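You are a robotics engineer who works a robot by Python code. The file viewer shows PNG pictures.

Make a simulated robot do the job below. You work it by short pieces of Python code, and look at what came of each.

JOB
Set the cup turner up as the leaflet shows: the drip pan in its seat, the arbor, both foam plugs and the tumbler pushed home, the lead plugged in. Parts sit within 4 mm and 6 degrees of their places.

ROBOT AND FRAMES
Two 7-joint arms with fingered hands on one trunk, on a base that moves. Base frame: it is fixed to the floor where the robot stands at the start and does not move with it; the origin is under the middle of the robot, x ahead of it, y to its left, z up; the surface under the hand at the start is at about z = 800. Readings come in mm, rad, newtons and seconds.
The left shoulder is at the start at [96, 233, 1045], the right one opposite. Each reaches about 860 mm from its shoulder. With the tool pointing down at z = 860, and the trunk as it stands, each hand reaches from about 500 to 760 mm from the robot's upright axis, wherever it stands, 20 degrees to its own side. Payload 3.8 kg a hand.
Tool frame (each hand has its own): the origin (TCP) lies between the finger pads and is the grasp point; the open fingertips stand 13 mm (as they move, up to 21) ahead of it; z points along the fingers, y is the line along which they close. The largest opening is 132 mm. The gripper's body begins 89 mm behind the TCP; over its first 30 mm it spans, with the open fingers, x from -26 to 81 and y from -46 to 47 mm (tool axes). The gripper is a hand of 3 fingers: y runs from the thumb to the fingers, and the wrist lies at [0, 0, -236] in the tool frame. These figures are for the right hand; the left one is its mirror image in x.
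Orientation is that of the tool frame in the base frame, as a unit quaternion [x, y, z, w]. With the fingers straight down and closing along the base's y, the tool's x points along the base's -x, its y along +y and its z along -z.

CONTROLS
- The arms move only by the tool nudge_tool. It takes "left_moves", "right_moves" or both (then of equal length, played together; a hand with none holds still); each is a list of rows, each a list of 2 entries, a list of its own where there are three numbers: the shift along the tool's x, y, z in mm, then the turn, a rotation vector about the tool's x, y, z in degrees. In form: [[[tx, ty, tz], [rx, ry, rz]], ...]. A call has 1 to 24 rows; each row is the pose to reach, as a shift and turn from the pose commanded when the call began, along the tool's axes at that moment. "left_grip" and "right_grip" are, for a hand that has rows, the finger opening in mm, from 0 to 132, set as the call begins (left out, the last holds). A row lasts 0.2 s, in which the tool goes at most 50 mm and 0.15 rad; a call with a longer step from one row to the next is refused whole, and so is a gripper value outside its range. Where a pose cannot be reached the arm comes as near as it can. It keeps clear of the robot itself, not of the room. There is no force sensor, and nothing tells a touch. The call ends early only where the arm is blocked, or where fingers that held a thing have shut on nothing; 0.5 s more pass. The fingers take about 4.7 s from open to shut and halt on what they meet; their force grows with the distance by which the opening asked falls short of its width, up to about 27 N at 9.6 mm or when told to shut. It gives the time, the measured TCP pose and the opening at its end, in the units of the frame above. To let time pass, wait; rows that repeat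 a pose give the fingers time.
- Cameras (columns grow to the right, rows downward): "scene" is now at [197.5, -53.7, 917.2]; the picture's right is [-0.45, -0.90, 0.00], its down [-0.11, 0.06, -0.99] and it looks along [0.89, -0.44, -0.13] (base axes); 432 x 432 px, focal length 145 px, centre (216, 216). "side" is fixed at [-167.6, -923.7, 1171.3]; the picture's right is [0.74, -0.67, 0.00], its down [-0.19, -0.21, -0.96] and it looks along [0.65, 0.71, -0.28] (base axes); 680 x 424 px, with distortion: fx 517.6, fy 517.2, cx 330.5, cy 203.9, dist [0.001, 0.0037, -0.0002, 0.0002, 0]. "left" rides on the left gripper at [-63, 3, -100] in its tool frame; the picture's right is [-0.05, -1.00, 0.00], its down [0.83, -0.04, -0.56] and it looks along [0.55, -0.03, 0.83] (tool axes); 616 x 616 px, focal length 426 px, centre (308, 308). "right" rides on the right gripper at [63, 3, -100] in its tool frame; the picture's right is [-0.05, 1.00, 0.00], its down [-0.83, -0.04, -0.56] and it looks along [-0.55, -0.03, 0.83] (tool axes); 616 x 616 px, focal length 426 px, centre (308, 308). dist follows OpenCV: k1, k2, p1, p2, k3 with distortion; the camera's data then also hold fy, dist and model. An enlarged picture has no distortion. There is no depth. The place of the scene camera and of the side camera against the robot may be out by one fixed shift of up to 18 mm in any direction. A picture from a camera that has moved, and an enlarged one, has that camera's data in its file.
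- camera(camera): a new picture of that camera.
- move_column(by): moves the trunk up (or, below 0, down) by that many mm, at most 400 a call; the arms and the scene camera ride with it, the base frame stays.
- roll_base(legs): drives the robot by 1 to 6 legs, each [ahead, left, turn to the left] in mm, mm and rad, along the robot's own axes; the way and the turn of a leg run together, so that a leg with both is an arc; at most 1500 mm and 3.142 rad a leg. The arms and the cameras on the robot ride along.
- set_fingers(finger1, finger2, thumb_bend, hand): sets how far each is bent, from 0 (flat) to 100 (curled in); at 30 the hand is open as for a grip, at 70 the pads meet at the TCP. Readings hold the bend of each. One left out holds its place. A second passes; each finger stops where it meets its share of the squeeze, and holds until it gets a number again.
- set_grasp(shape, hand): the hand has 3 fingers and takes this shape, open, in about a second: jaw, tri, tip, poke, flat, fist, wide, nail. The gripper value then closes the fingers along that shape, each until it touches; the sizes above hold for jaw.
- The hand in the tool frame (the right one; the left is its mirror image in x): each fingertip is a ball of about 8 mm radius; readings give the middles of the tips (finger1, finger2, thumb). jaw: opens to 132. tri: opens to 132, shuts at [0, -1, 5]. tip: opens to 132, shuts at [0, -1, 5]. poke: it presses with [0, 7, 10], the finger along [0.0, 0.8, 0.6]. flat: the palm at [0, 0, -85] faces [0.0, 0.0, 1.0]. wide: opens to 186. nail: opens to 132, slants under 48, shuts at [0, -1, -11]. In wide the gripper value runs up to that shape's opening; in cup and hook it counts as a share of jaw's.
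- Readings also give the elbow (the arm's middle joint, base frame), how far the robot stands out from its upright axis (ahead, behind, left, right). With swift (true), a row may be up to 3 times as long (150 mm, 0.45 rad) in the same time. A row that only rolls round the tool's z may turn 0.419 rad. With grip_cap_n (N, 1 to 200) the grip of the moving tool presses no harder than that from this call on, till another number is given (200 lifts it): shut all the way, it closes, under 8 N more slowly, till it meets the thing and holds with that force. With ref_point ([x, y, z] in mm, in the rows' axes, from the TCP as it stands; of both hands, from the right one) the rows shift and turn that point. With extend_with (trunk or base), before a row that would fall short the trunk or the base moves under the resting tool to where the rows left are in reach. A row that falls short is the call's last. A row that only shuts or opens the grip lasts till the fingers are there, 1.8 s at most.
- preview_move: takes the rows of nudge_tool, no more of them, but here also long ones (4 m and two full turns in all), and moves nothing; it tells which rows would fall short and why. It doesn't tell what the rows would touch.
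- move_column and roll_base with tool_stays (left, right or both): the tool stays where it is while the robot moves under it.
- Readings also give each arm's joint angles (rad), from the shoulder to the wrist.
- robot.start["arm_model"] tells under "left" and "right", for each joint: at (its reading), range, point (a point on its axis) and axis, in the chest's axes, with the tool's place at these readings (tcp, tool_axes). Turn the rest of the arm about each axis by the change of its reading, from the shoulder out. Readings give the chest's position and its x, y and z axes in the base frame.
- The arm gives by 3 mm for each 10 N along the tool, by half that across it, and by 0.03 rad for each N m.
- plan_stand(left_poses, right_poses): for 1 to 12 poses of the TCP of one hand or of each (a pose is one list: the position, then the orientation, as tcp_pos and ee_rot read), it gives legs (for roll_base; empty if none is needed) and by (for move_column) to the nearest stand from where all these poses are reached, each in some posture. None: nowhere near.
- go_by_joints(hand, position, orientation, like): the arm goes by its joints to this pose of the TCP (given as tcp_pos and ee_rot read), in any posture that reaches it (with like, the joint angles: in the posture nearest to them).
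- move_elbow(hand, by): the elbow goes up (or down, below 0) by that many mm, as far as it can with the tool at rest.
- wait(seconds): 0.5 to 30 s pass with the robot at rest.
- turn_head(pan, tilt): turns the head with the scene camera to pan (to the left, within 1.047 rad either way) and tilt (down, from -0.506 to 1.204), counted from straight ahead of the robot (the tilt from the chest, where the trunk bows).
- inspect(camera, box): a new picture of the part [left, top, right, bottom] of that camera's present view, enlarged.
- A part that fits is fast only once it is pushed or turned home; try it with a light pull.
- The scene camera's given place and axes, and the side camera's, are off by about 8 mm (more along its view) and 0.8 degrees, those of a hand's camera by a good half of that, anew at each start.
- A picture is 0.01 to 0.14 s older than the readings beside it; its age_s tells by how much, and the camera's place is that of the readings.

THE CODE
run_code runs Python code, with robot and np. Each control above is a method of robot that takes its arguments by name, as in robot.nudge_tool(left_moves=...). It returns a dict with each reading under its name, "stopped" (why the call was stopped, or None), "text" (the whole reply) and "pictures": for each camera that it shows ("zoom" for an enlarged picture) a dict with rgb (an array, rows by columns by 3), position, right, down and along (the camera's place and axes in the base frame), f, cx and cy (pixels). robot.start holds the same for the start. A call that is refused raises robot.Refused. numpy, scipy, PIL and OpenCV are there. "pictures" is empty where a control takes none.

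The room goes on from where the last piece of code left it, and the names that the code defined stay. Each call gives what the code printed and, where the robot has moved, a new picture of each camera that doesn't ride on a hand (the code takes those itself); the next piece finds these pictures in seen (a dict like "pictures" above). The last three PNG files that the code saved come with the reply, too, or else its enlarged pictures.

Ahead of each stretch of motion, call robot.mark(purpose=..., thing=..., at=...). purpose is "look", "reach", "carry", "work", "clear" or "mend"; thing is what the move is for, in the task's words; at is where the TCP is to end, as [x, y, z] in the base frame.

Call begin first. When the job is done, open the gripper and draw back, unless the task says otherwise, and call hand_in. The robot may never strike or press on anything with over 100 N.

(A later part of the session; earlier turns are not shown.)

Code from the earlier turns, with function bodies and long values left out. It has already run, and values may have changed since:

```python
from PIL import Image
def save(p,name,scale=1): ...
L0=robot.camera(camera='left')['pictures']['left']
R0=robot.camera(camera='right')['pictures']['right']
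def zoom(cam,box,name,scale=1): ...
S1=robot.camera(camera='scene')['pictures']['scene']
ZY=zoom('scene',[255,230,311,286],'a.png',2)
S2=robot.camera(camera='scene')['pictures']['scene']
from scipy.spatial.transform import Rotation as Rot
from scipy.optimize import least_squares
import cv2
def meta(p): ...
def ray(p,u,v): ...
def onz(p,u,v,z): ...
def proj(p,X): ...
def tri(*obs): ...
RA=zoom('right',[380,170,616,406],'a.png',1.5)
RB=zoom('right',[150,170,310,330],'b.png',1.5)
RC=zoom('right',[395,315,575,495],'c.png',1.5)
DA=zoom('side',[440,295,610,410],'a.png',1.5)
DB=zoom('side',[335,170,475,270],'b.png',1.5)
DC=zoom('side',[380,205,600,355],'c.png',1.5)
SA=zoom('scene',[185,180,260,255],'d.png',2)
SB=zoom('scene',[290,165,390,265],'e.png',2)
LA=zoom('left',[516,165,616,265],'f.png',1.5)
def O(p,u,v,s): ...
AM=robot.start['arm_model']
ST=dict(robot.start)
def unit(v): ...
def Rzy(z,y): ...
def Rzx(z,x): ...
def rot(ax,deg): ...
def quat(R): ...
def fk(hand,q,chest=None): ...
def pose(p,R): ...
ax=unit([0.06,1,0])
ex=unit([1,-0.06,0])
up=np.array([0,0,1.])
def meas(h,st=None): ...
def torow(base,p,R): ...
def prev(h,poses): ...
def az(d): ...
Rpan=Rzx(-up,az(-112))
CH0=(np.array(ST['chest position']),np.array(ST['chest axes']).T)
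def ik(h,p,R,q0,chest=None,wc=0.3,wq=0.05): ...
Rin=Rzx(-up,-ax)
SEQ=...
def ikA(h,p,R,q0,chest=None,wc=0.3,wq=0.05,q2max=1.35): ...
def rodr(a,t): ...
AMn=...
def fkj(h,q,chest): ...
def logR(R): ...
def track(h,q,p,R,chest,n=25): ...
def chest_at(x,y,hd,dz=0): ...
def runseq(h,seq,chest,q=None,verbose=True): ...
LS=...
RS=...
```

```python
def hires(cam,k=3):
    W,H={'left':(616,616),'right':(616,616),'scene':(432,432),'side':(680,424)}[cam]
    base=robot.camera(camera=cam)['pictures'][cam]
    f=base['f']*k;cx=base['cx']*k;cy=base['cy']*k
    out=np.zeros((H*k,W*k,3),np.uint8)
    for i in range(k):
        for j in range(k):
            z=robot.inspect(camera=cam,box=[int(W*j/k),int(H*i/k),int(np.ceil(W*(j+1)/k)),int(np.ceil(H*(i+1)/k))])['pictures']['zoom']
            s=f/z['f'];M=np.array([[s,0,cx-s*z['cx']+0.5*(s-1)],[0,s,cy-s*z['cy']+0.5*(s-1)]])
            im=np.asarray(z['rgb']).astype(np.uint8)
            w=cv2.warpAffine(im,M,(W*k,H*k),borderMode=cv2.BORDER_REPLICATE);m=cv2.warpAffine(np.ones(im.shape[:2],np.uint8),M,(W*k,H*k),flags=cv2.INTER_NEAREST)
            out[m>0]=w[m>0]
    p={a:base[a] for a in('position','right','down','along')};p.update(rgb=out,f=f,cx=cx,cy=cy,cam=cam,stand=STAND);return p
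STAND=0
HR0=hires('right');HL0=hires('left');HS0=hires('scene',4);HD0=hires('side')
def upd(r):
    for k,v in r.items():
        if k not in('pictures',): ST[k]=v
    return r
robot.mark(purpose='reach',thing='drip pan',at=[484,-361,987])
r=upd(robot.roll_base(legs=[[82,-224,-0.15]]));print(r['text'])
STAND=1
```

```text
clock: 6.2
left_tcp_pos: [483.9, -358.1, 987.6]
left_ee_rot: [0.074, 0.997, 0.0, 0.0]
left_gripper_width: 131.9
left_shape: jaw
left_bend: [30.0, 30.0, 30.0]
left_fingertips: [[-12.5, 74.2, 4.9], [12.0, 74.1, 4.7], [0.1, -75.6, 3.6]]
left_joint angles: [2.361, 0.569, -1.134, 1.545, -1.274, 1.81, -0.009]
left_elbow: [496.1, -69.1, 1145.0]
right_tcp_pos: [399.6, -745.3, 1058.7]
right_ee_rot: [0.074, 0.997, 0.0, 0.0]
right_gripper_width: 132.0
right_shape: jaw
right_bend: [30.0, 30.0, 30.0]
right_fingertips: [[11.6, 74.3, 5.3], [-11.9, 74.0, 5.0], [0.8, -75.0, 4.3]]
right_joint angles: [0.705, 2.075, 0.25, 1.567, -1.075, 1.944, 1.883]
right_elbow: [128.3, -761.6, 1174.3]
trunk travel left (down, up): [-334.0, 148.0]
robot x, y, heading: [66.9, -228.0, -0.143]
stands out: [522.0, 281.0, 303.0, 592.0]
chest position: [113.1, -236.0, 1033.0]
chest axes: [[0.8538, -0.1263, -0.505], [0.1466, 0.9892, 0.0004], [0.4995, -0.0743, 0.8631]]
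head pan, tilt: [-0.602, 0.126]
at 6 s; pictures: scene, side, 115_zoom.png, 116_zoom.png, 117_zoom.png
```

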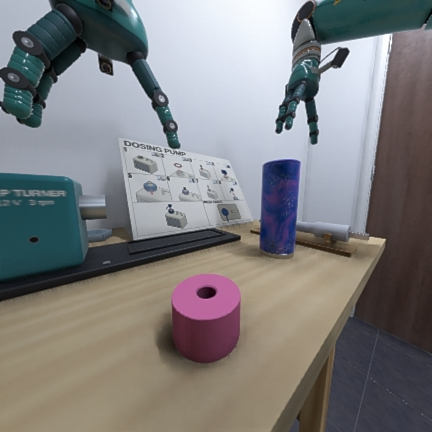

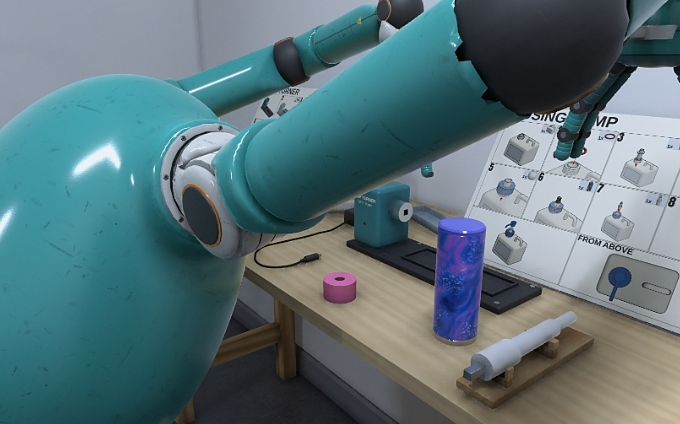

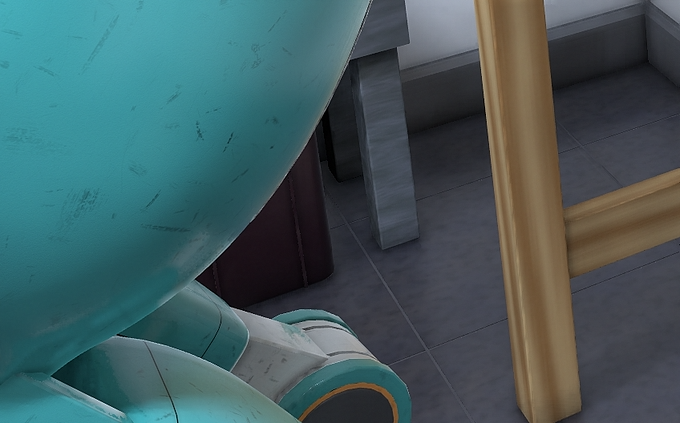

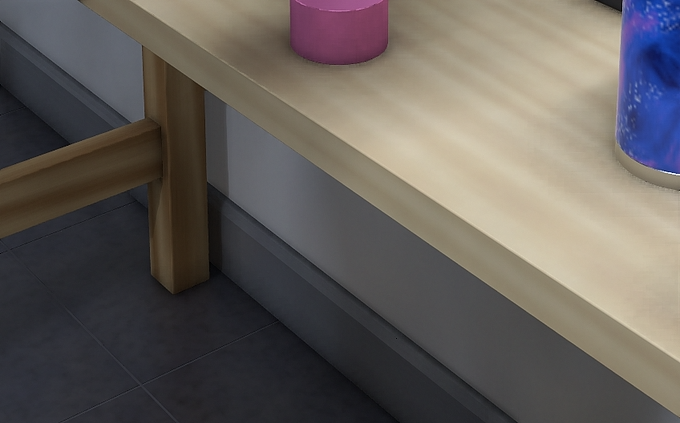

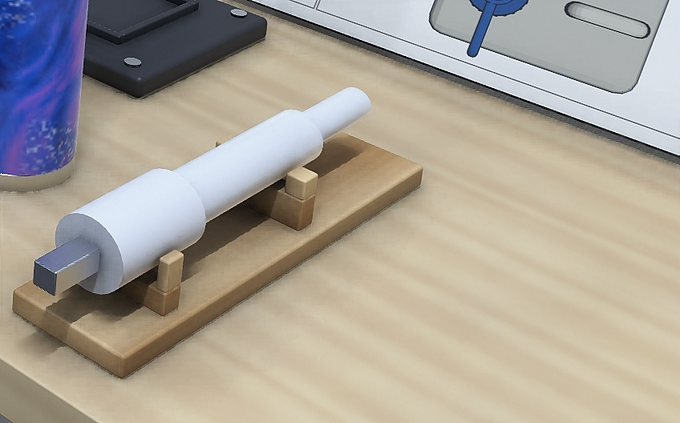

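```python
HR1=hires('right');HL1=hires('left');HS1=hires('scene',4);HD1=hires('side')
ST1=dict(ST)
save(HR1,'a.png',0.5);save(HL1,'b.png',0.5);save(HS1,'c.png',0.5)
```

```text
at 6 s; pictures: a.png, b.png, c.png
```

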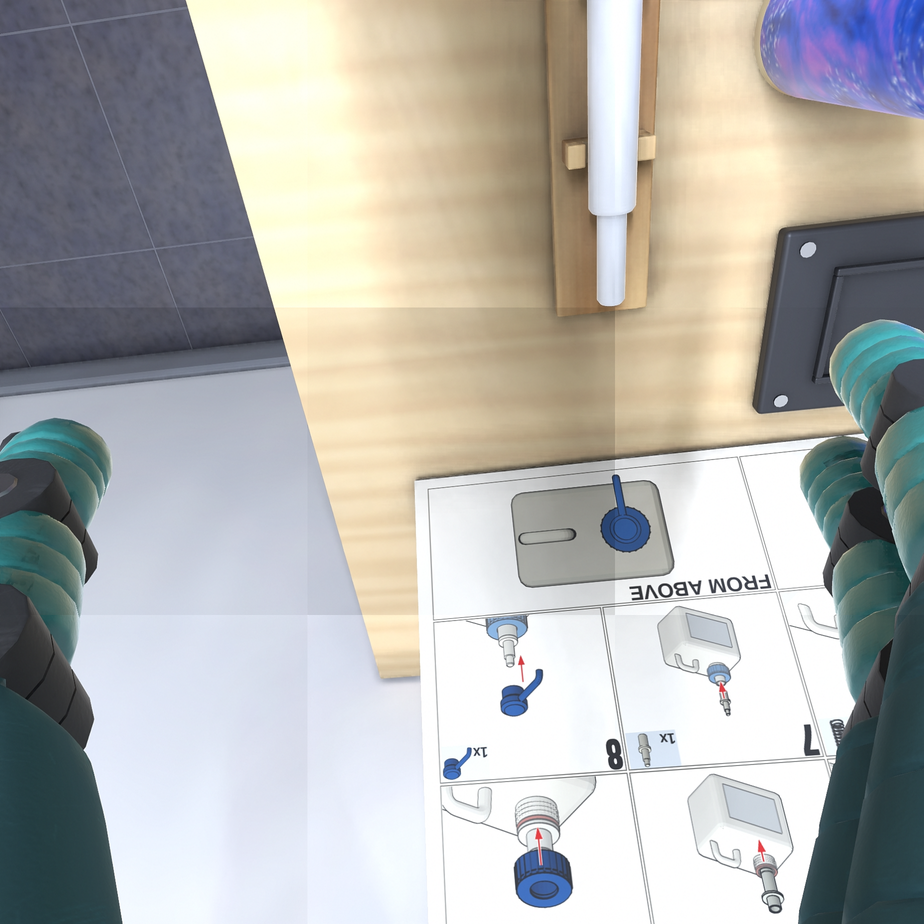

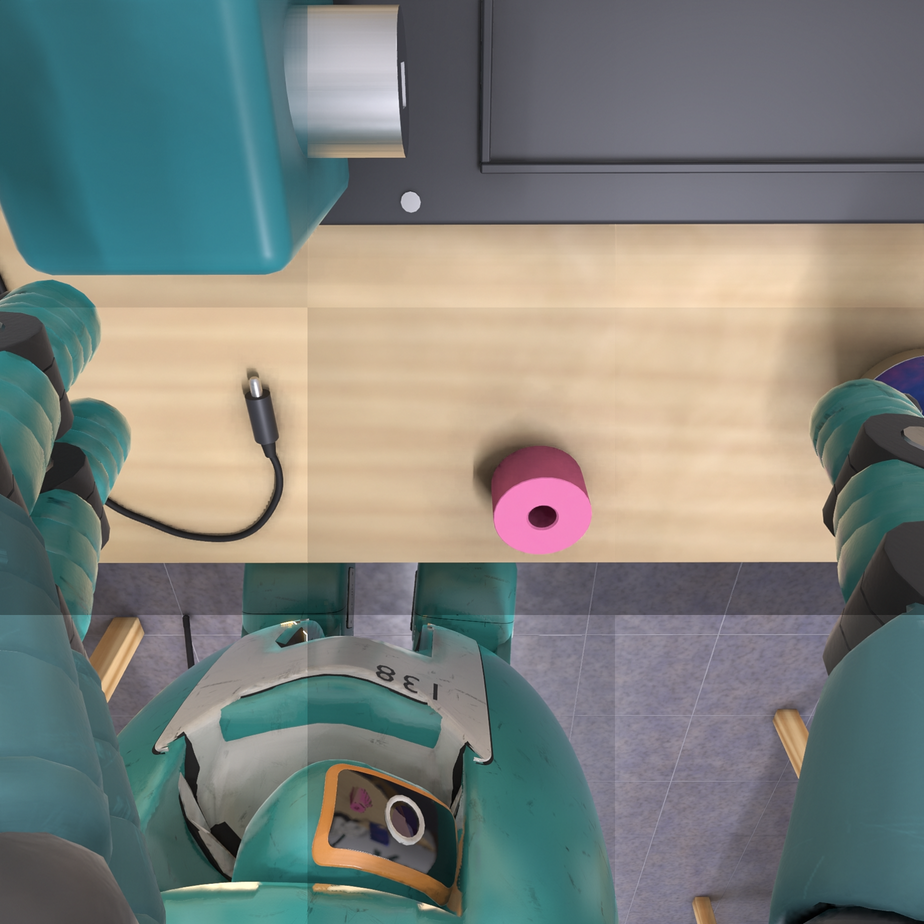

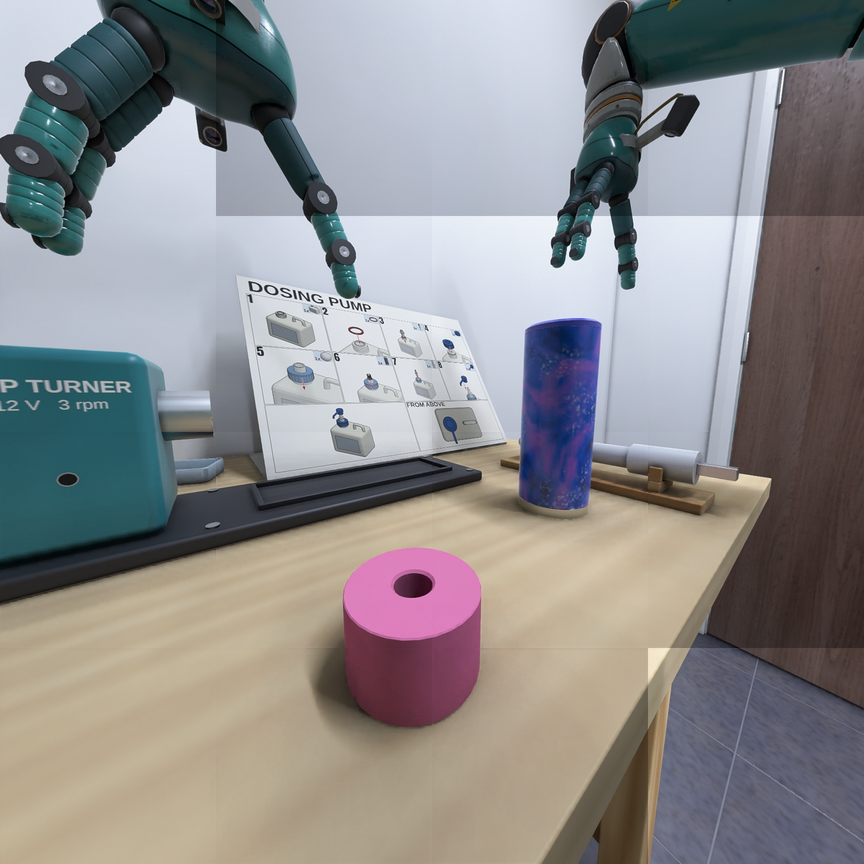

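```python
PICS={}
def reg(p,cam,pid):
    p['cam']=cam;p['pid']=pid;PICS.setdefault(pid,p);return p
for p in (HR0,R0,RA,RB,RC): reg(p,'right','R0')
for p in (HL0,L0,LA): reg(p,'left','L0')
for p in (HS0,SA,SB,S2): reg(p,'scene','S0')
for p in (S1,ZY): reg(p,'scene','S0y')
for p in (HD0,HD1,DA,DB,DC): reg(p,'side','D')
reg(HR1,'right','R1');reg(HL1,'left','L1');reg(HS1,'scene','S1')
print(meta(HD0),meta(HD1))
a=tri(O(HR1,738,457,.5),(R0,176,332));b=tri(O(HR1,778,592,.5),(R0,165,419));c=tri(O(HR1,827,760,.5),(R0,143,527));print(a,b,c)
d=tri((R0,385,326),O(HS1,268,481,.5));e=tri(O(HR1,415,481,.5),O(HS1,508,442,.5));print(d,e)
def rectify(p,o,e1,e2,w,h,s=2):
    U,V=np.meshgrid((np.arange(int(w*s))+.5)/s,(np.arange(int(h*s))+.5)/s)
    X=o+U[...,None]*e1+V[...,None]*e2;uv=proj(p,X).astype(np.float32)-0.5
    return cv2.remap(np.asarray(p['rgb']).astype(np.uint8),uv[...,0],uv[...,1],cv2.INTER_LINEAR)
le1=unit([e[0][0]-d[0][0],e[0][1]-d[0][1],0]);v=a[0]-c[0];le2=unit(v-le1*(v@le1));lo=a[0]-le1*230-le2*300
print(le1,le2)
ims=[rectify(p,lo,le1,le2,460,320) for p in (HR0,HR1,HS0,HS1,HD0,HD1)]
Image.fromarray(np.vstack([np.hstack(ims[i:i+2]) for i in (0,2,4)])).resize((920,960)).save('a.png')
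```

```text
{'position': array([-167.6, -923.7, 1171.3]), 'right': array([ 0.739, -0.674,  0.   ]), 'down': array([-0.187, -0.205, -0.961]), 'along': array([ 0.647,  0.71 , -0.278]), 'f': 1552.8000000000002, 'cx': 991.5, 'cy': 611.7, 'cam': 'side', 'stand': 0, 'pid': 'D'} {'position': array([-167.6, -923.7, 1171.3]), 'right': array([ 0.739, -0.674,  0.   ]), 'down': array([-0.187, -0.205, -0.961]), 'along': array([ 0.647,  0.71 , -0.278]), 'f': 1552.8000000000002, 'cx': 991.5, 'cy': 611.7, 'cam': 'side', 'stand': 1, 'pid': 'D'}
(array([ 596.869, -604.159,  815.41 ]), [0.7, 0.7]) (array([ 642.808, -605.578,  889.475]), [0.2, 0.2]) (array([ 681.61 , -610.528,  970.035]), [0.7, 0.7])
(array([ 591.845, -399.287,  824.91 ]), [4.0, 4.0]) (array([ 555.967, -812.129,  829.143]), [7.3, 7.3])
[-0.087 -0.996  0.   ] [-0.48   0.042 -0.876]
at 6 s; pictures: a.png
```

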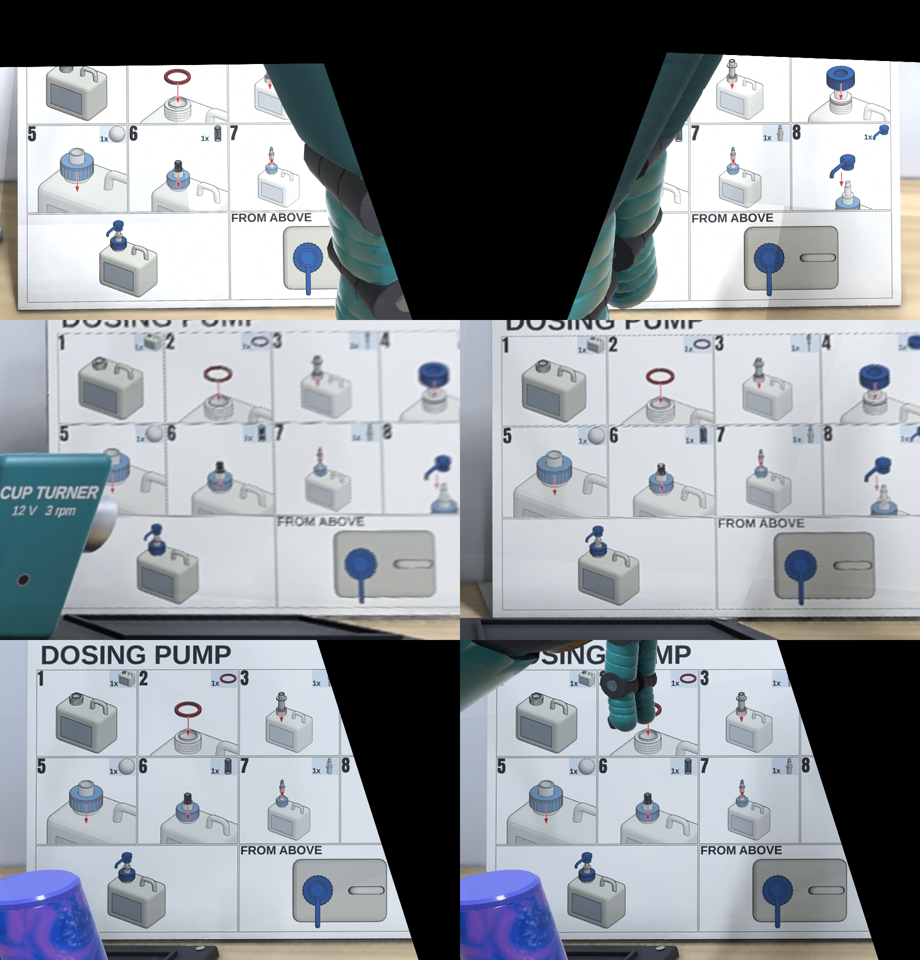

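```python
OBS=[]
def ob(name,p,u,v,s=1,sig=1.0):
    OBS.append((name,p['pid'],(u/s-p['cx'])/p['f'],(v/s-p['cy'])/p['f'],sig/s/p['f']))
for n,l in {'hub':[(RA,350,546,1.5,2),(DB,515,267.5,1.5,1.5),(HL1,403,83,.5,1.5)],
 'jack':[(RA,670,288,1.5,2.5),(DB,254,340,1.5,1.5),(SA,421,403,2,1.5),(HS1,68,479.5,.5,.7)],
 's1':[(RA,318,187,1.5,1.5),(DB,380,534,1.5,2),(SA,641,563,2,1.5),(HS1,212,524.5,.5,.7),(HL1,410.5,202,.5,.7)],
 's2':[(RA,234,536,1.5,1.5),(DB,602,465,1.5,1.5)],
 's3':[(RB,159,223,1.5,1.5),(DC,538,412,1.5,1.5),(HR1,808,250,.5,.7),(HS1,470,469.5,.5,1)],
 's4':[(RB,234,750,1.5,1.5),(DC,689,343,1.5,1.5),(HR1,781,401,.5,.7)],
 'ptip':[(LA,594,183,1.5,4),(SA,561,745,2,5),(R0,591,113,1,1.5),(HL1,254,377,.5,1.2)],
 'yel':[(L0,75,124,1,1),(ZY,428,240,2,5)],
 'pink':[(SB,192,579,2,2),(HS1,413,583,.5,1),(HL1,542,517,.5,.8),(HD0,340,278.5,1/3,.7)],
 'lfl':[(R0,385,326,1,1),(HS1,268,481,.5,1)],'lfr':[(HR1,415,481,.5,1),(HS1,508,442,.5,1)]}.items():
    for o in l: ob(n,*o)
CAMS=['left','right','scene','side'];MNT={c:np.zeros(6) for c in CAMS};PN={};PTS={}
def camR(p): return np.column_stack([p['right'],p['down'],p['along']])
def orth(R): u,_,v=np.linalg.svd(R);return u@v
def true_pose(p,m,n=np.zeros(6)):
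    R=orth(camR(p));return p['position']+R@m[:3]+n[:3],Rot.from_rotvec(n[3:]*1e-3).as_matrix()@R@Rot.from_rotvec(m[3:]*1e-3).as_matrix()
def C(p,cam=None):
    pos,R=true_pose(p,MNT[cam or p['cam']],PN.get(p.get('pid'),np.zeros(6)))
    q=dict(p);q.update(position=pos,right=R[:,0],down=R[:,1],along=R[:,2]);return q
def BA(verbose=True):
    from scipy.sparse import lil_matrix
    from collections import Counter
    cnt=Counter(o[0] for o in OBS);obs=[o for o in OBS if cnt[o[0]]>1]
    names=sorted({o[0] for o in obs});pids=sorted({o[1] for o in obs})
    for n in names:
        if n not in PTS:
            PTS[n]=tri(*[(dict(C(PICS[o[1]]),f=1,fy=1,cx=0,cy=0),o[2],o[3]) for o in obs if o[0]==n])[0]
    x0=np.r_[np.concatenate([MNT[c] for c in CAMS]),np.concatenate([PN.get(k,np.zeros(6)) for k in pids]),np.concatenate([PTS[n] for n in names])]
    ni=np.array([names.index(o[0]) for o in obs]);pi=np.array([pids.index(o[1]) for o in obs]);uv=np.array([o[2:4] for o in obs]);sg=np.array([o[4] for o in obs])
    pri=np.array([[3,3,3,5,5,5],[3,3,3,5,5,5],[10,10,12,9,9,9],[10,10,12,9,9,9]],float);npn=np.array([.8,.8,.8,1.5,1.5,1.5])
    def f(x,full=False):
        M=x[:24].reshape(4,6);N=x[24:24+6*len(pids)].reshape(-1,6);X=x[24+6*len(pids):].reshape(-1,3)
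        ps=[true_pose(PICS[k],M[CAMS.index(PICS[k]['cam'])],N[i]) for i,k in enumerate(pids)]
        P=np.array([a for a,b in ps]);R=np.array([b for a,b in ps])
        d=np.einsum('nij,ni->nj',R[pi],X[ni]-P[pi]);r=(d[:,:2]/d[:,2:]-uv)/sg[:,None]
        if full: return M,N,X,r
        r=r/np.sqrt(np.sqrt(1+(r**2).sum(1,keepdims=True)/6))
        zs=np.array([X[names.index(s)][2] for s in('s1','s2','s3','s4')])
        return np.r_[r.ravel(),(M/pri).ravel(),(N/npn).ravel(),(zs-zs.mean())/0.1]
    s=least_squares(f,x0,max_nfev=30);M,N,X,r=f(s.x,True)
    cov=np.sqrt(np.diag(np.linalg.inv(s.jac.T@s.jac)))
    for i,c in enumerate(CAMS): MNT[c]=M[i].copy()
    for i,k in enumerate(pids): PN[k]=N[i].copy()
    for i,n in enumerate(names): PTS[n]=X[i].copy()
    if verbose:
        print('rms',np.sqrt((r**2).mean()),len(obs),[(o[0],o[1],r[i].round(1)) for i,o in enumerate(obs) if np.abs(r[i]).max()>3][:12])
        for i,c in enumerate(CAMS): print(c,M[i].round(1),cov[6*i:6*i+6].round(1))
        for k in pids[-8:]: print(k,PN[k].round(1))
        for i,n in enumerate(names):
            if not n.startswith('_'): print(n,X[i].round(1),cov[24+6*len(pids)+3*i:][:3].round(1))
BA()
a=tri(O(C(HR1),738,457,.5),(C(R0),176,332));c=tri(O(C(HR1),827,760,.5),(C(R0),143,527))
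le1=unit((PTS['lfr']-PTS['lfl'])*[1,1,0]);v=a[0]-c[0];le2=unit(v-le1*(v@le1));lo=a[0]-le1*230-le2*300
ims=[rectify(C(p),lo,le1,le2,460,320) for p in (HR0,HR1,HS0,HS1,HD0,HD1)]
Image.fromarray(np.vstack([np.hstack(ims[i:i+2]) for i in (0,2,4)])).resize((920,960)).save('a.png')
```

```text
rms 0.32068986832736585 35 []
left [-0.5  2.8 -2.  -1.9  0.9 -1.4] [2.  2.2 2.2 4.4 3.8 3.4]
right [-1.2 -0.3  1.2  1.8 -2.6  3.9] [2.1 2.1 2.2 3.9 3.8 2.8]
scene [ -9.2  14.7  10.4  -1.3 -17.5   1.6] [2.5 2.6 1.7 5.1 3.  4.4]
side [-4.5  6.7  2.7 -0.8 -2.9  2. ] [4.1 3.9 4.  3.6 4.3 3.6]
D [-0.   0.  -0.   0.   0.1  0.1]
L0 [-0.1  0.   0.1  0.   0.2 -0.1]
L1 [ 0.1 -0.   0.2 -0.   0.   0.3]
R0 [ 0.   0.  -0.1  0.1  0.1 -0.2]
R1 [-0.  -0.1 -0.  -0.1  0.1 -0.3]
S0 [ 0.3 -0.  -0.1  0.   0.1  0.4]
S0y [-0. -0. -0. -0.  0. -0.]
S1 [-0.2  0.1  0.1  0.1 -0.2  0.1]
hub [ 534.8 -345.5  887.1] [2.3 2.  2.3]
jack [ 497.9 -278.3  856.8] [2.2 2.1 2.3]
lfl [ 605.6 -395.3  807.7] [3.1 2.2 3. ]
lfr [ 576.8 -816.9  807.2] [3.3 2.8 3.7]
pink [ 332.9 -385.   831.2] [2.  2.  2.4]
ptip [ 414.6 -248.2  807.6] [2.1 2.1 2.4]
s1 [ 489.7 -336.7  815.2] [2.2 2.  2.4]
s2 [ 580.3 -344.6  815.2] [2.5 2.2 2.4]
s3 [ 468.1 -575.3  815.2] [2.2 2.1 2.4]
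s4 [ 558.5 -583.4  815.2] [2.5 2.2 2.4]
yel [439.2  70.  827.6] [2.3 2.4 2.8]
at 6 s; pictures: a.png
```

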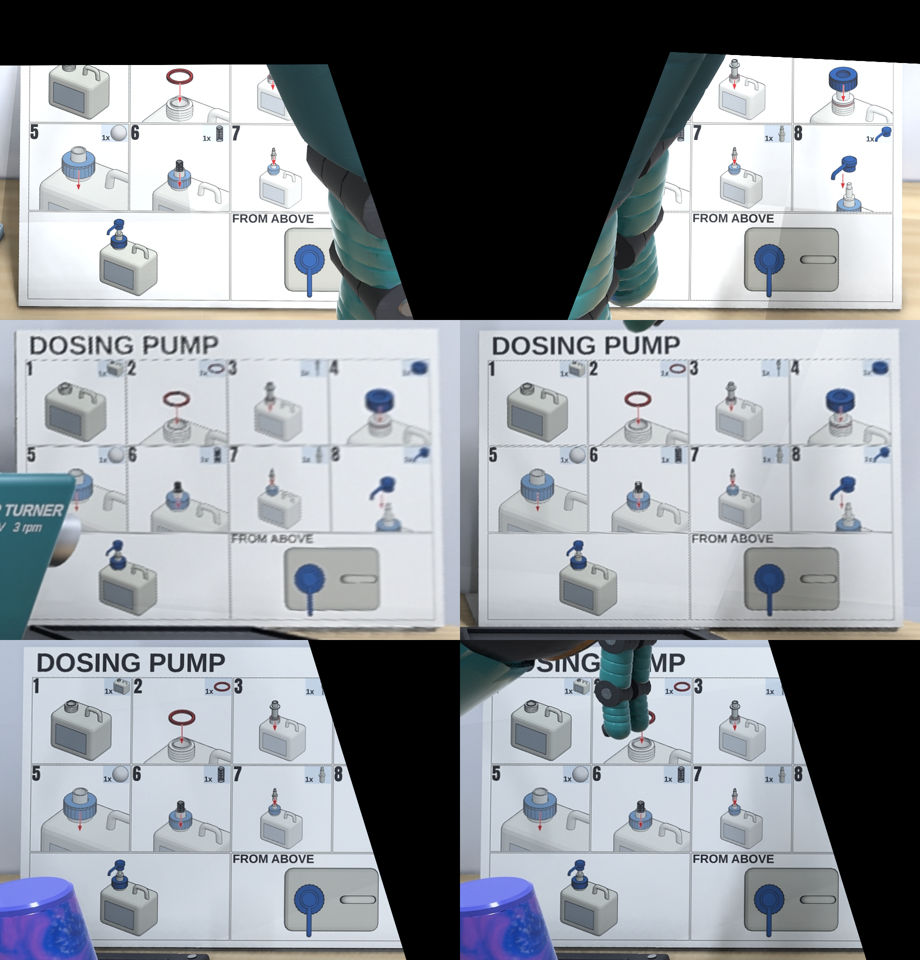

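```python
def gray(im): 
    g=cv2.cvtColor(im,cv2.COLOR_RGB2GRAY).astype(np.float32);return cv2.GaussianBlur(g,(0,0),1.5)
LREF=gray(ims[3]);LFR=(lo.copy(),le1.copy(),le2.copy())
msk=np.zeros(LREF.shape,np.uint8);msk[45:590,65:860]=1
LPT=cv2.goodFeaturesToTrack(LREF,45,0.03,55,mask=msk,blockSize=9).reshape(-1,2).astype(int)
def leafobs(p,sr=16,hw=20):
    q=C(p);g=gray(rectify(q,*LFR,460,320));g=np.pad(g,40,mode='edge');n=0
    for i,(x,y) in enumerate(LPT):
        t=LREF[y-hw:y+hw+1,x-hw:x+hw+1];w=g[40+y-hw-sr:40+y+hw+sr+1,40+x-hw-sr:40+x+hw+sr+1]
        m=cv2.matchTemplate(w,t,cv2.TM_CCOEFF_NORMED);_,mx,_,(a,b)=cv2.minMaxLoc(m)
        if mx<0.88 or a in(0,2*sr) or b in(0,2*sr): continue
        da=(m[b,a-1]-m[b,a+1])/2/(m[b,a-1]-2*mx+m[b,a+1]);db=(m[b-1,a]-m[b+1,a])/2/(m[b-1,a]-2*mx+m[b+1,a])
        X=LFR[0]+LFR[1]*(x+a+da-sr+.5)/2+LFR[2]*(y+b+db-sr+.5)/2;u,v=proj(q,X);ob('_l%d'%i,p,u,v,1,0.7);n+=1
    return n
print([leafobs(p) for p in (HR0,HR1,HS0,HS1,HD0)])
BA()
def grid(im,o_a,o_b,s,step=10):
    im=im.copy();h,w=im.shape[:2]
    for k in range(int(np.ceil(o_a/step)),int((o_a+w/s)/step)+1):
        x=int(round((k*step-o_a)*s));cv2.line(im,(x,0),(x,8),(255,0,0),1)
        if k%2==0: cv2.putText(im,str(k*step),(x-12,20),0,0.35,(255,0,0),1)
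    for k in range(int(np.ceil(o_b/step)),int((o_b+h/s)/step)+1):
        y=int(round((k*step-o_b)*s));cv2.line(im,(0,y),(8,y),(255,0,0),1)
        if k%2==0: cv2.putText(im,str(k*step),(10,y+4),0,0.35,(255,0,0),1)
    return im
ax=unit((PTS['s1']+PTS['s2']-PTS['s3']-PTS['s4'])*[1,1,0]);ex=np.cross(ax,up);HUB=PTS['hub'].copy();print(ax,ex,np.degrees(np.arctan2(ax[0],ax[1])))
def loc(X): d=np.asarray(X)-HUB;return np.array([d@ex,d@ax,d[2]])
for k in('s1','s2','s3','s4','jack'): print(k,loc(PTS[k]))
X=tri(O(C(RC),752,654,1.5),O(C(DB),636,223,1.5));print('pan corner',X)
print('seat corner',[loc(tri(*l)[0]) for l in ([O(C(RA),178,243,1.5),O(C(DB),481,544,1.5),O(C(HL1),482,170,.5)],[O(C(RB),278,315,1.5),O(C(DC),520,374,1.5),O(C(HR1),835,271,.5)])])
o=HUB*[1,1,0]+[0,0,820]
a=grid(rectify(C(HR0),o-ax*260-ex*60,ax,ex,260,120,3.6),-260,-60,3.6)
b=grid(rectify(C(RC),np.array([630,-400,X[0][2]]),np.array([0,1.,0]),np.array([1.,0,0]),260,170,3.6),-400,630,3.6)
Image.fromarray(np.vstack([a,b])).save('a.png')
```

```text
[24, 16, 43, 45, 37]
rms 0.20350092544593654 200 []
left [-0.1  3.1 -1.9 -2.   1.  -1.1] [2.  2.2 2.2 4.4 3.7 3.4]
right [-0.8  0.2  1.6  4.  -3.8  3.8] [2.  2.  2.2 3.1 2.4 2.3]
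scene [ -8.6  14.3  10.1  -2.1 -17.4   2.4] [2.3 2.3 1.6 2.8 2.5 2.7]
side [-4.9  7.7  3.3  0.2 -2.5  1.5] [3.  3.2 3.  3.  3.3 2.9]
D [-0.   0.  -0.1  0.   0.   0.1]
L0 [-0.1  0.   0.1 -0.   0.1 -0.1]
L1 [ 0.  -0.   0.2 -0.   0.   0.2]
R0 [ 0.  -0.1  0.1 -0.3  0.1 -0.3]
R1 [ 0.1  0.1 -0.2  0.2  0.2 -0.1]
S0 [ 0.3  0.2 -0.  -0.1  0.1  0.3]
S0y [-0. -0. -0. -0.  0. -0.]
S1 [-0.3 -0.1 -0.1  0.3 -0.2  0.2]
hub [ 534.4 -346.   887.3] [2.2 1.9 2.3]
jack [ 497.6 -278.7  857.1] [2.2 2.  2.3]
lfl [ 604.9 -395.8  807.9] [2.9 2.1 2.7]
lfr [ 576.1 -816.5  807.2] [2.9 2.5 3.2]
pink [ 332.4 -385.4  831.3] [2.  1.9 2.3]
ptip [ 414.3 -248.7  807.8] [2.1 2.  2.3]
s1 [ 489.3 -337.2  815.5] [2.2 2.  2.3]
s2 [ 579.6 -345.2  815.5] [2.4 2.1 2.3]
s3 [ 467.7 -575.5  815.5] [2.2 2.  2.3]
s4 [ 557.9 -583.5  815.5] [2.4 2.  2.3]
yel [439.   69.4 827.9] [2.2 2.4 2.7]
[ 0.091  0.996 -0.   ] [ 0.996 -0.091  0.   ] 5.201476554257095
s1 [-45.712   4.701 -71.829]
s2 [ 44.988   4.873 -71.82 ]
s3 [ -45.637 -234.543  -71.823]
s4 [  44.913 -234.411  -71.81 ]
jack [-42.782  63.7   -30.261]
pan corner (array([ 778.35 , -203.566,  821.835]), [0.0, 0.0])
seat corner [array([-33.305, -24.025, -68.921]), array([ -33.56 , -218.461,  -68.282])]
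at 6 s; pictures: a.png
```

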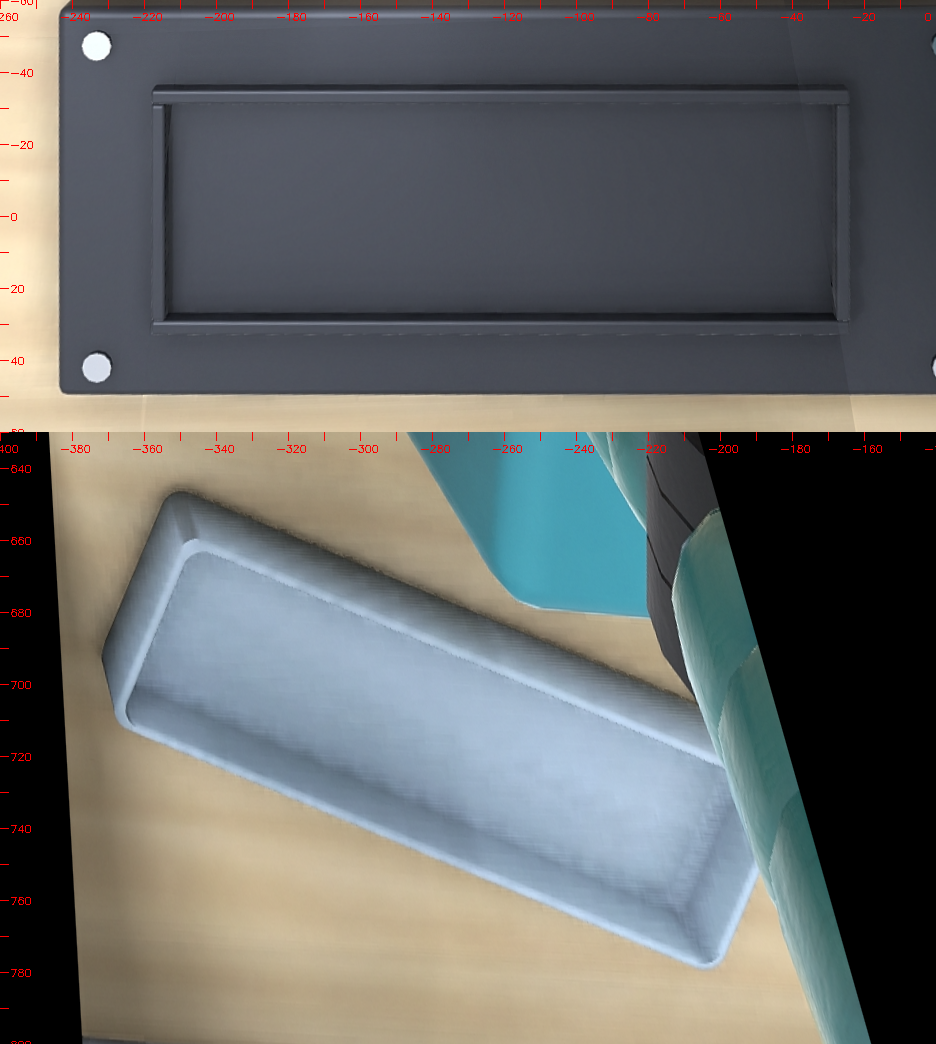

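```python
from scipy.ndimage import gaussian_filter1d
from scipy.spatial.transform import Slerp
CMD={h:meas(h) for h in('left','right')}
def plan(h,wps,v=42,w=0.135,blend=18,n=None,ease=True):
    P=[CMD[h][0]]+[np.array(p,float) for p,R in wps];Rs=[CMD[h][1]]+[R for p,R in wps]
    L=[max(np.linalg.norm(P[i+1]-P[i])/v,Rot.from_matrix(Rs[i].T@Rs[i+1]).magnitude()/w,1e-3) for i in range(len(wps))]
    s=np.r_[0,np.cumsum(L)];t=np.linspace(0,s[-1],600)
    X=np.column_stack([np.interp(t,s,np.array(P)[:,k]) for k in range(3)]);Q=Slerp(s,Rot.from_matrix(Rs))(t).as_quat()
    for i in range(1,600):
        if Q[i]@Q[i-1]<0: Q[i]*=-1
    if len(wps)>1 and blend>0:
        sg=min(blend/v/s[-1]*600,120);A=np.hstack([X,Q]);Ap=np.vstack([2*A[0]-A[:0:-1],A,2*A[-1]-A[-2::-1]])
        A=gaussian_filter1d(Ap,sg,axis=0)[599:1199];X=A[:,:3];Q=A[:,3:]
    if n is None: n=int(np.ceil(s[-1]+(0.9 if ease and s[-1]>2 else 0)-1e-6))
    n=max(n,1);wt=np.ones(n)
    if ease and n>2: wt[0]=0.6;wt[-1]=0.5
    u=np.cumsum(wt)/wt.sum()*599;A=np.hstack([X,Q]);A=np.column_stack([np.interp(u,np.arange(600),A[:,k]) for k in range(7)])
    out=[(a[:3],Rot.from_quat(a[3:]).as_matrix()) for a in A];out[-1]=(P[-1],Rs[-1]);return out
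def report(h):
    p,R=meas(h);print(h,'at',p,'off',(p-CMD[h][0]).round(1),'rot off deg',np.degrees(logR(R@CMD[h][1].T)).round(2),'w',ST[h+'_gripper_width'],'q',ST[h+'_joint angles'],'t',ST['clock'])
def play(poses,grip=None,cap=None,quiet=False):
    n=len(next(iter(poses.values())));i=0;nc=int(np.ceil(n/24));sz=int(np.ceil(n/nc))
    while i<n:
        kw={}
        for h,ps in poses.items():
            kw[h+'_moves']=[torow(CMD[h],p,R) for p,R in ps[i:i+sz]]
            if i==0 and grip and grip.get(h) is not None: kw[h+'_grip']=grip[h]
        if cap and i==0: kw['grip_cap_n']=cap
        r=upd(robot.nudge_tool(**kw))
        for h,ps in poses.items(): CMD[h]=ps[min(i+sz,n)-1]
        extra=[l for l in r['text'].split('\n') if l.split(':')[0] not in robot.start]
        if extra: print('NOTE',extra)
        if r['stopped']:
            print('STOPPED',r['stopped'])
            for h in poses: report(h);CMD[h]=meas(h)
            return False
        i+=sz
    if not quiet:
        for h in poses: report(h)
    return True
def go(h,wps,grip=None,cap=None,**k): return play({h:plan(h,wps,**k)},{h:grip},cap)
def pv(h,wps,**k):
    ps=plan(h,wps,**k);st=int(np.ceil(len(ps)/24));ps2=ps[::-1][::st][::-1]
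    print(len(ps),'rows',prev(h,ps2).split('\n')[0])
Rpan=Rzx(-up,az(67.6));PAN=np.array([719.3,-274.2,0]);SEAT=HUB*[1,1,0]-ax*121-ex*0.3
pv('left',[(PAN+[-20,-5,975],Rpan),(PAN+up*900,Rpan)])
print(prev('left',[(PAN+[-20,-5,975],Rpan),(PAN+up*900,Rpan),(PAN+up*822,Rpan),(PAN+up*980,Rpan),(SEAT+up*980,Rzx(-up,ax)),(SEAT+up*835,Rzx(-up,ax))]))
```

```text
17 rows every row is in reach
every row is in reach
left fingertips at the last pose, as now bent (base frame): [[596.0, -485.0, 830.0], [598.0, -461.0, 830.0], [449.0, -460.0, 831.0]]
at 6 s; pictures: scene, side
```

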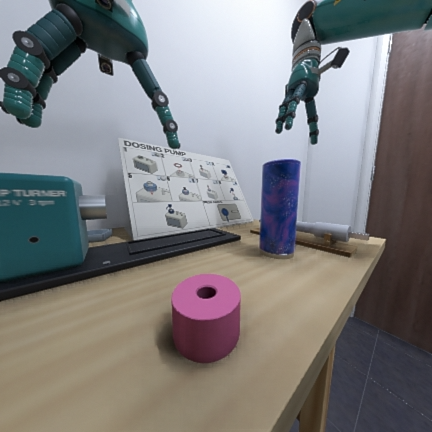

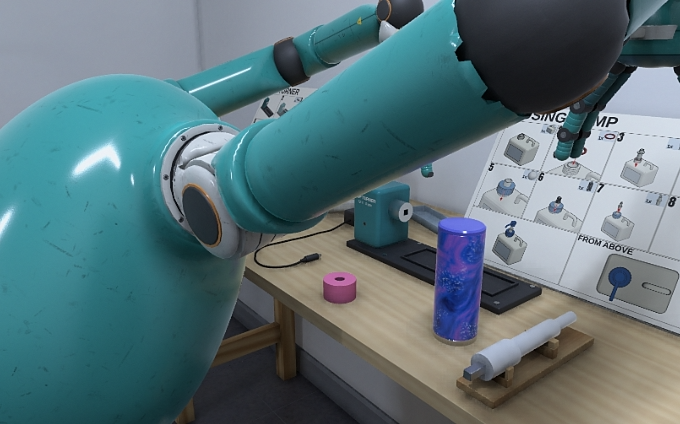

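```python
NP=[2]
def shot(cam,k=1):
    p=hires(cam,k) if k>1 else robot.camera(camera=cam)['pictures'][cam]
    return reg(p,cam,pidof(cam))
def pidof(cam): return 'D' if cam=='side' else '%s@%.1f'%(cam,ST['clock'])
def zm(cam,box): return reg(robot.inspect(camera=cam,box=[int(round(b)) for b in box])['pictures']['zoom'],cam,pidof(cam))
def zat(cam,X,half):
    W,H={'left':(616,616),'right':(616,616),'scene':(432,432),'side':(680,424)}[cam]
    u,v=proj(C(shot(cam)),X);hx=half*W/H;u=np.clip(u,hx,W-hx);v=np.clip(v,half,H-half)
    return zm(cam,[u-hx,v-half,u+hx,v+half])
robot.mark(purpose='reach',thing='drip pan',at=[719,-274,827])
go('left',[(PAN+[-20,-5,975],Rpan),(PAN+up*885,Rpan)],grip=84)
print(ST['left_fingertips'],ST['chest position'])
p=shot('left',2);save(p,'a.png',0.75)
b=grid(rectify(C(p),np.array([630,-400,822]),np.array([0,1.,0]),np.array([1.,0,0]),260,170,3.6),-400,630,3.6)
Image.fromarray(b).save('b.png');Lp1=p
```

```text
NOTE ["left joints allow a turn about the tool's z of: [0.349, -5.585]"]
left at [ 719.9 -274.6  883.1] off [ 0.6 -0.4 -1.9] rot off deg [-0.03  0.25  0.23] w 82.8 q [2.196, 0.559, -1.319, 0.81, -1.48, 1.681, -2.641] t 9.9
[[-11.9, 50.1, 5.6], [12.1, 50.0, 6.6], [0.3, -50.7, 4.0]] [113.2, -235.8, 1032.8]
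at 10 s; pictures: scene, side, a.png, b.png
```

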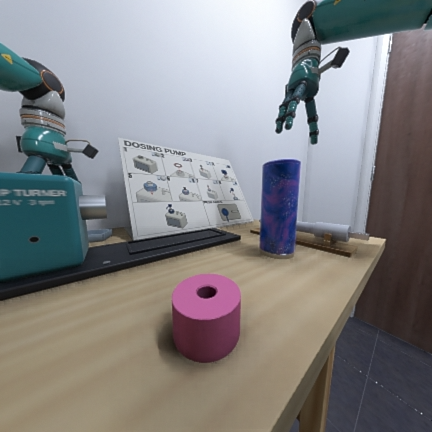

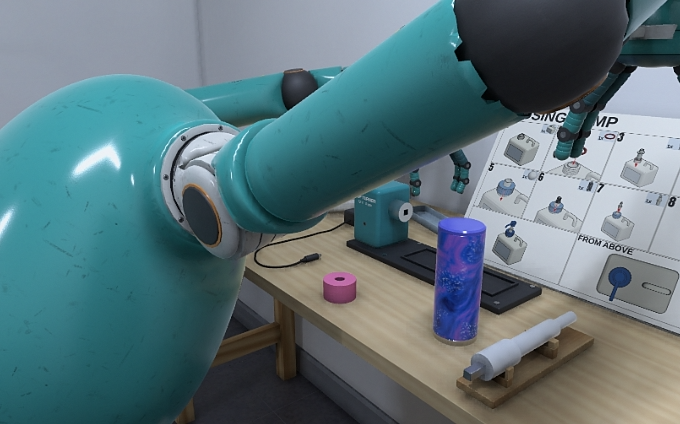

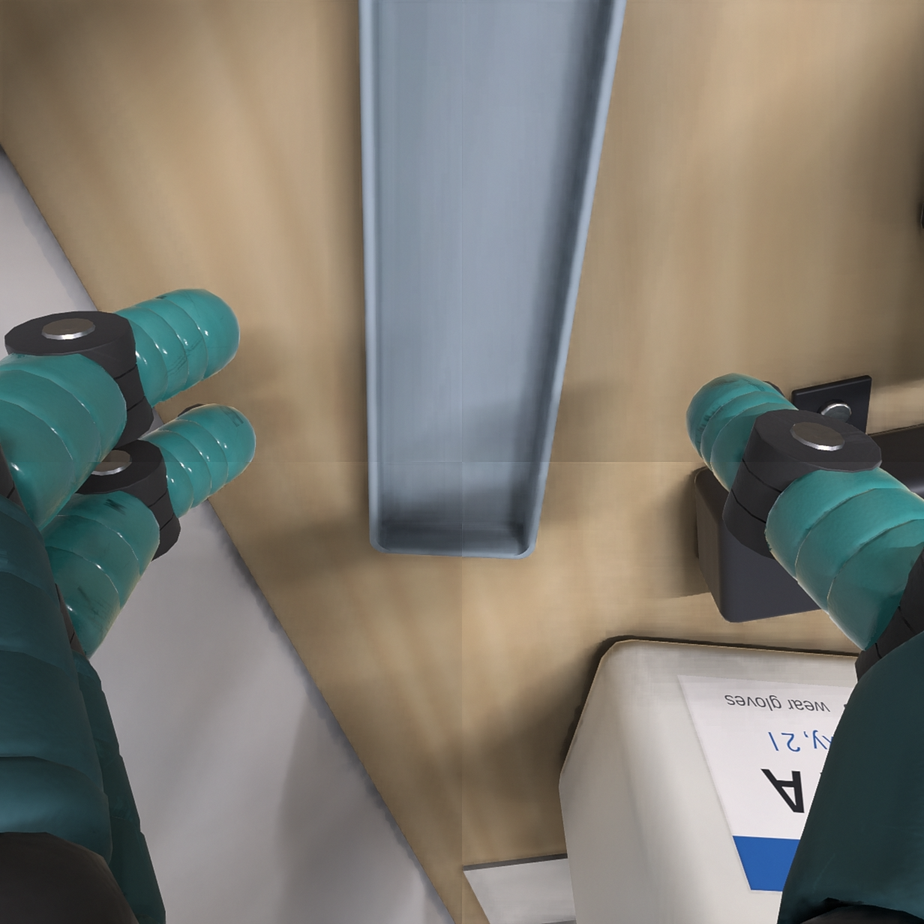

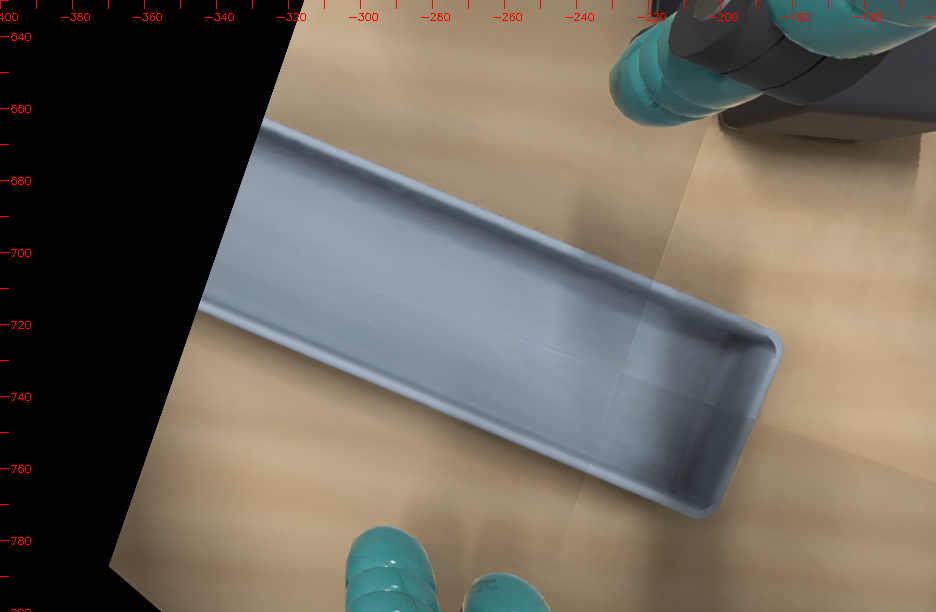

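```python
def circ(c,n,r,k=48):
    n=unit(n);a=unit(np.cross(n,[0.3,0.5,0.81]));b=np.cross(n,a);t=np.linspace(0,2*np.pi,k+1)
    return np.asarray(c)+r*(np.outer(np.cos(t),a)+np.outer(np.sin(t),b))
def draw(p,curves,name,s=1.0,corr=True):
    q=C(p) if corr else p;im=np.asarray(p['rgb']).astype(np.uint8);im=cv2.resize(im,None,fx=s,fy=s,interpolation=cv2.INTER_CUBIC if s>1 else cv2.INTER_AREA)
    for c in curves:
        uv=(proj(q,np.asarray(c))*s-0.5)*16;cv2.polylines(im,[np.round(uv).astype(np.int32)],False,(255,0,0),1,cv2.LINE_AA,4)
    if name: Image.fromarray(im).save(name)
    return im
def tips(h,p):
    P,R=meas(h);o=C(p)['position'];return [circ(P+R@t,P+R@t-o,8) for t in np.array(ST[h+'_fingertips'])]
ob('panc',Lp1,*proj(C(Lp1),[775.5,-203.5,822]),1,2);ob('panc',RC,*proj(C(RC),[780.5,-200.5,821.8]),1,2);ob('panc',DB,636,221.5,1.5,3)
BA()
draw(Lp1,tips('left',Lp1),'a.png',0.75)
z=zat('side',meas('left')[0]-up*25,40);draw(z,tips('left',z),'b.png',1.5)
```

```text
rms 0.20812497761288917 203 []
left [-0.2  4.7 -0.9 -3.   1.8 -0.9] [1.3 1.8 2.1 4.3 3.7 3.4]
right [-0.2 -0.9  1.   5.4 -4.1  3.1] [1.5 1.8 2.1 2.9 2.2 2.2]
scene [ -7.4  13.7   9.1  -3.1 -17.9   1.4] [1.5 2.3 1.4 2.7 2.4 2.6]
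side [-4.7  7.1  3.8 -0.4 -4.1  2.2] [2.9 3.2 2.8 2.9 3.  2.8]
L0 [-0.1 -0.2 -0.  -0.2  0.1 -0. ]
L1 [-0.  -0.   0.2 -0.   0.   0.3]
R0 [-0.  -0.2  0.  -0.4  0.3 -0.5]
R1 [ 0.   0.2 -0.1  0.3  0.2  0.1]
S0 [ 0.2 -0.  -0.  -0.   0.2  0.2]
S0y [ 0.   0.2  0.1  0.  -0.1  0.1]
S1 [-0.3  0.  -0.1  0.2 -0.1  0.2]
left@9.9 [ 0.2  0.   0.1  0.1 -0.2 -0.1]
hub [ 532.3 -345.9  887.6] [1.5 1.  2.3]
jack [ 495.4 -278.7  857.4] [1.5 1.1 2.3]
lfl [ 602.5 -395.5  808.2] [2.2 1.3 2.7]
lfr [ 574.  -815.3  807.6] [2.3 1.9 3.1]
panc [ 776.4 -201.7  822.5] [2.1 2.4 3.1]
pink [ 330.7 -385.3  832. ] [1.4 1.1 2.3]
ptip [ 412.3 -248.9  808.3] [1.4 1.1 2.3]
s1 [ 487.2 -337.1  816. ] [1.4 1.  2.3]
s2 [ 577.2 -345.2  816. ] [1.5 1.1 2.3]
s3 [ 465.8 -574.9  816. ] [1.4 1.2 2.3]
s4 [ 555.7 -582.9  816. ] [1.5 1.2 2.3]
yel [437.1  68.2 829.1] [1.8 1.5 2.5]
at 10 s; pictures: a.png, b.png
```

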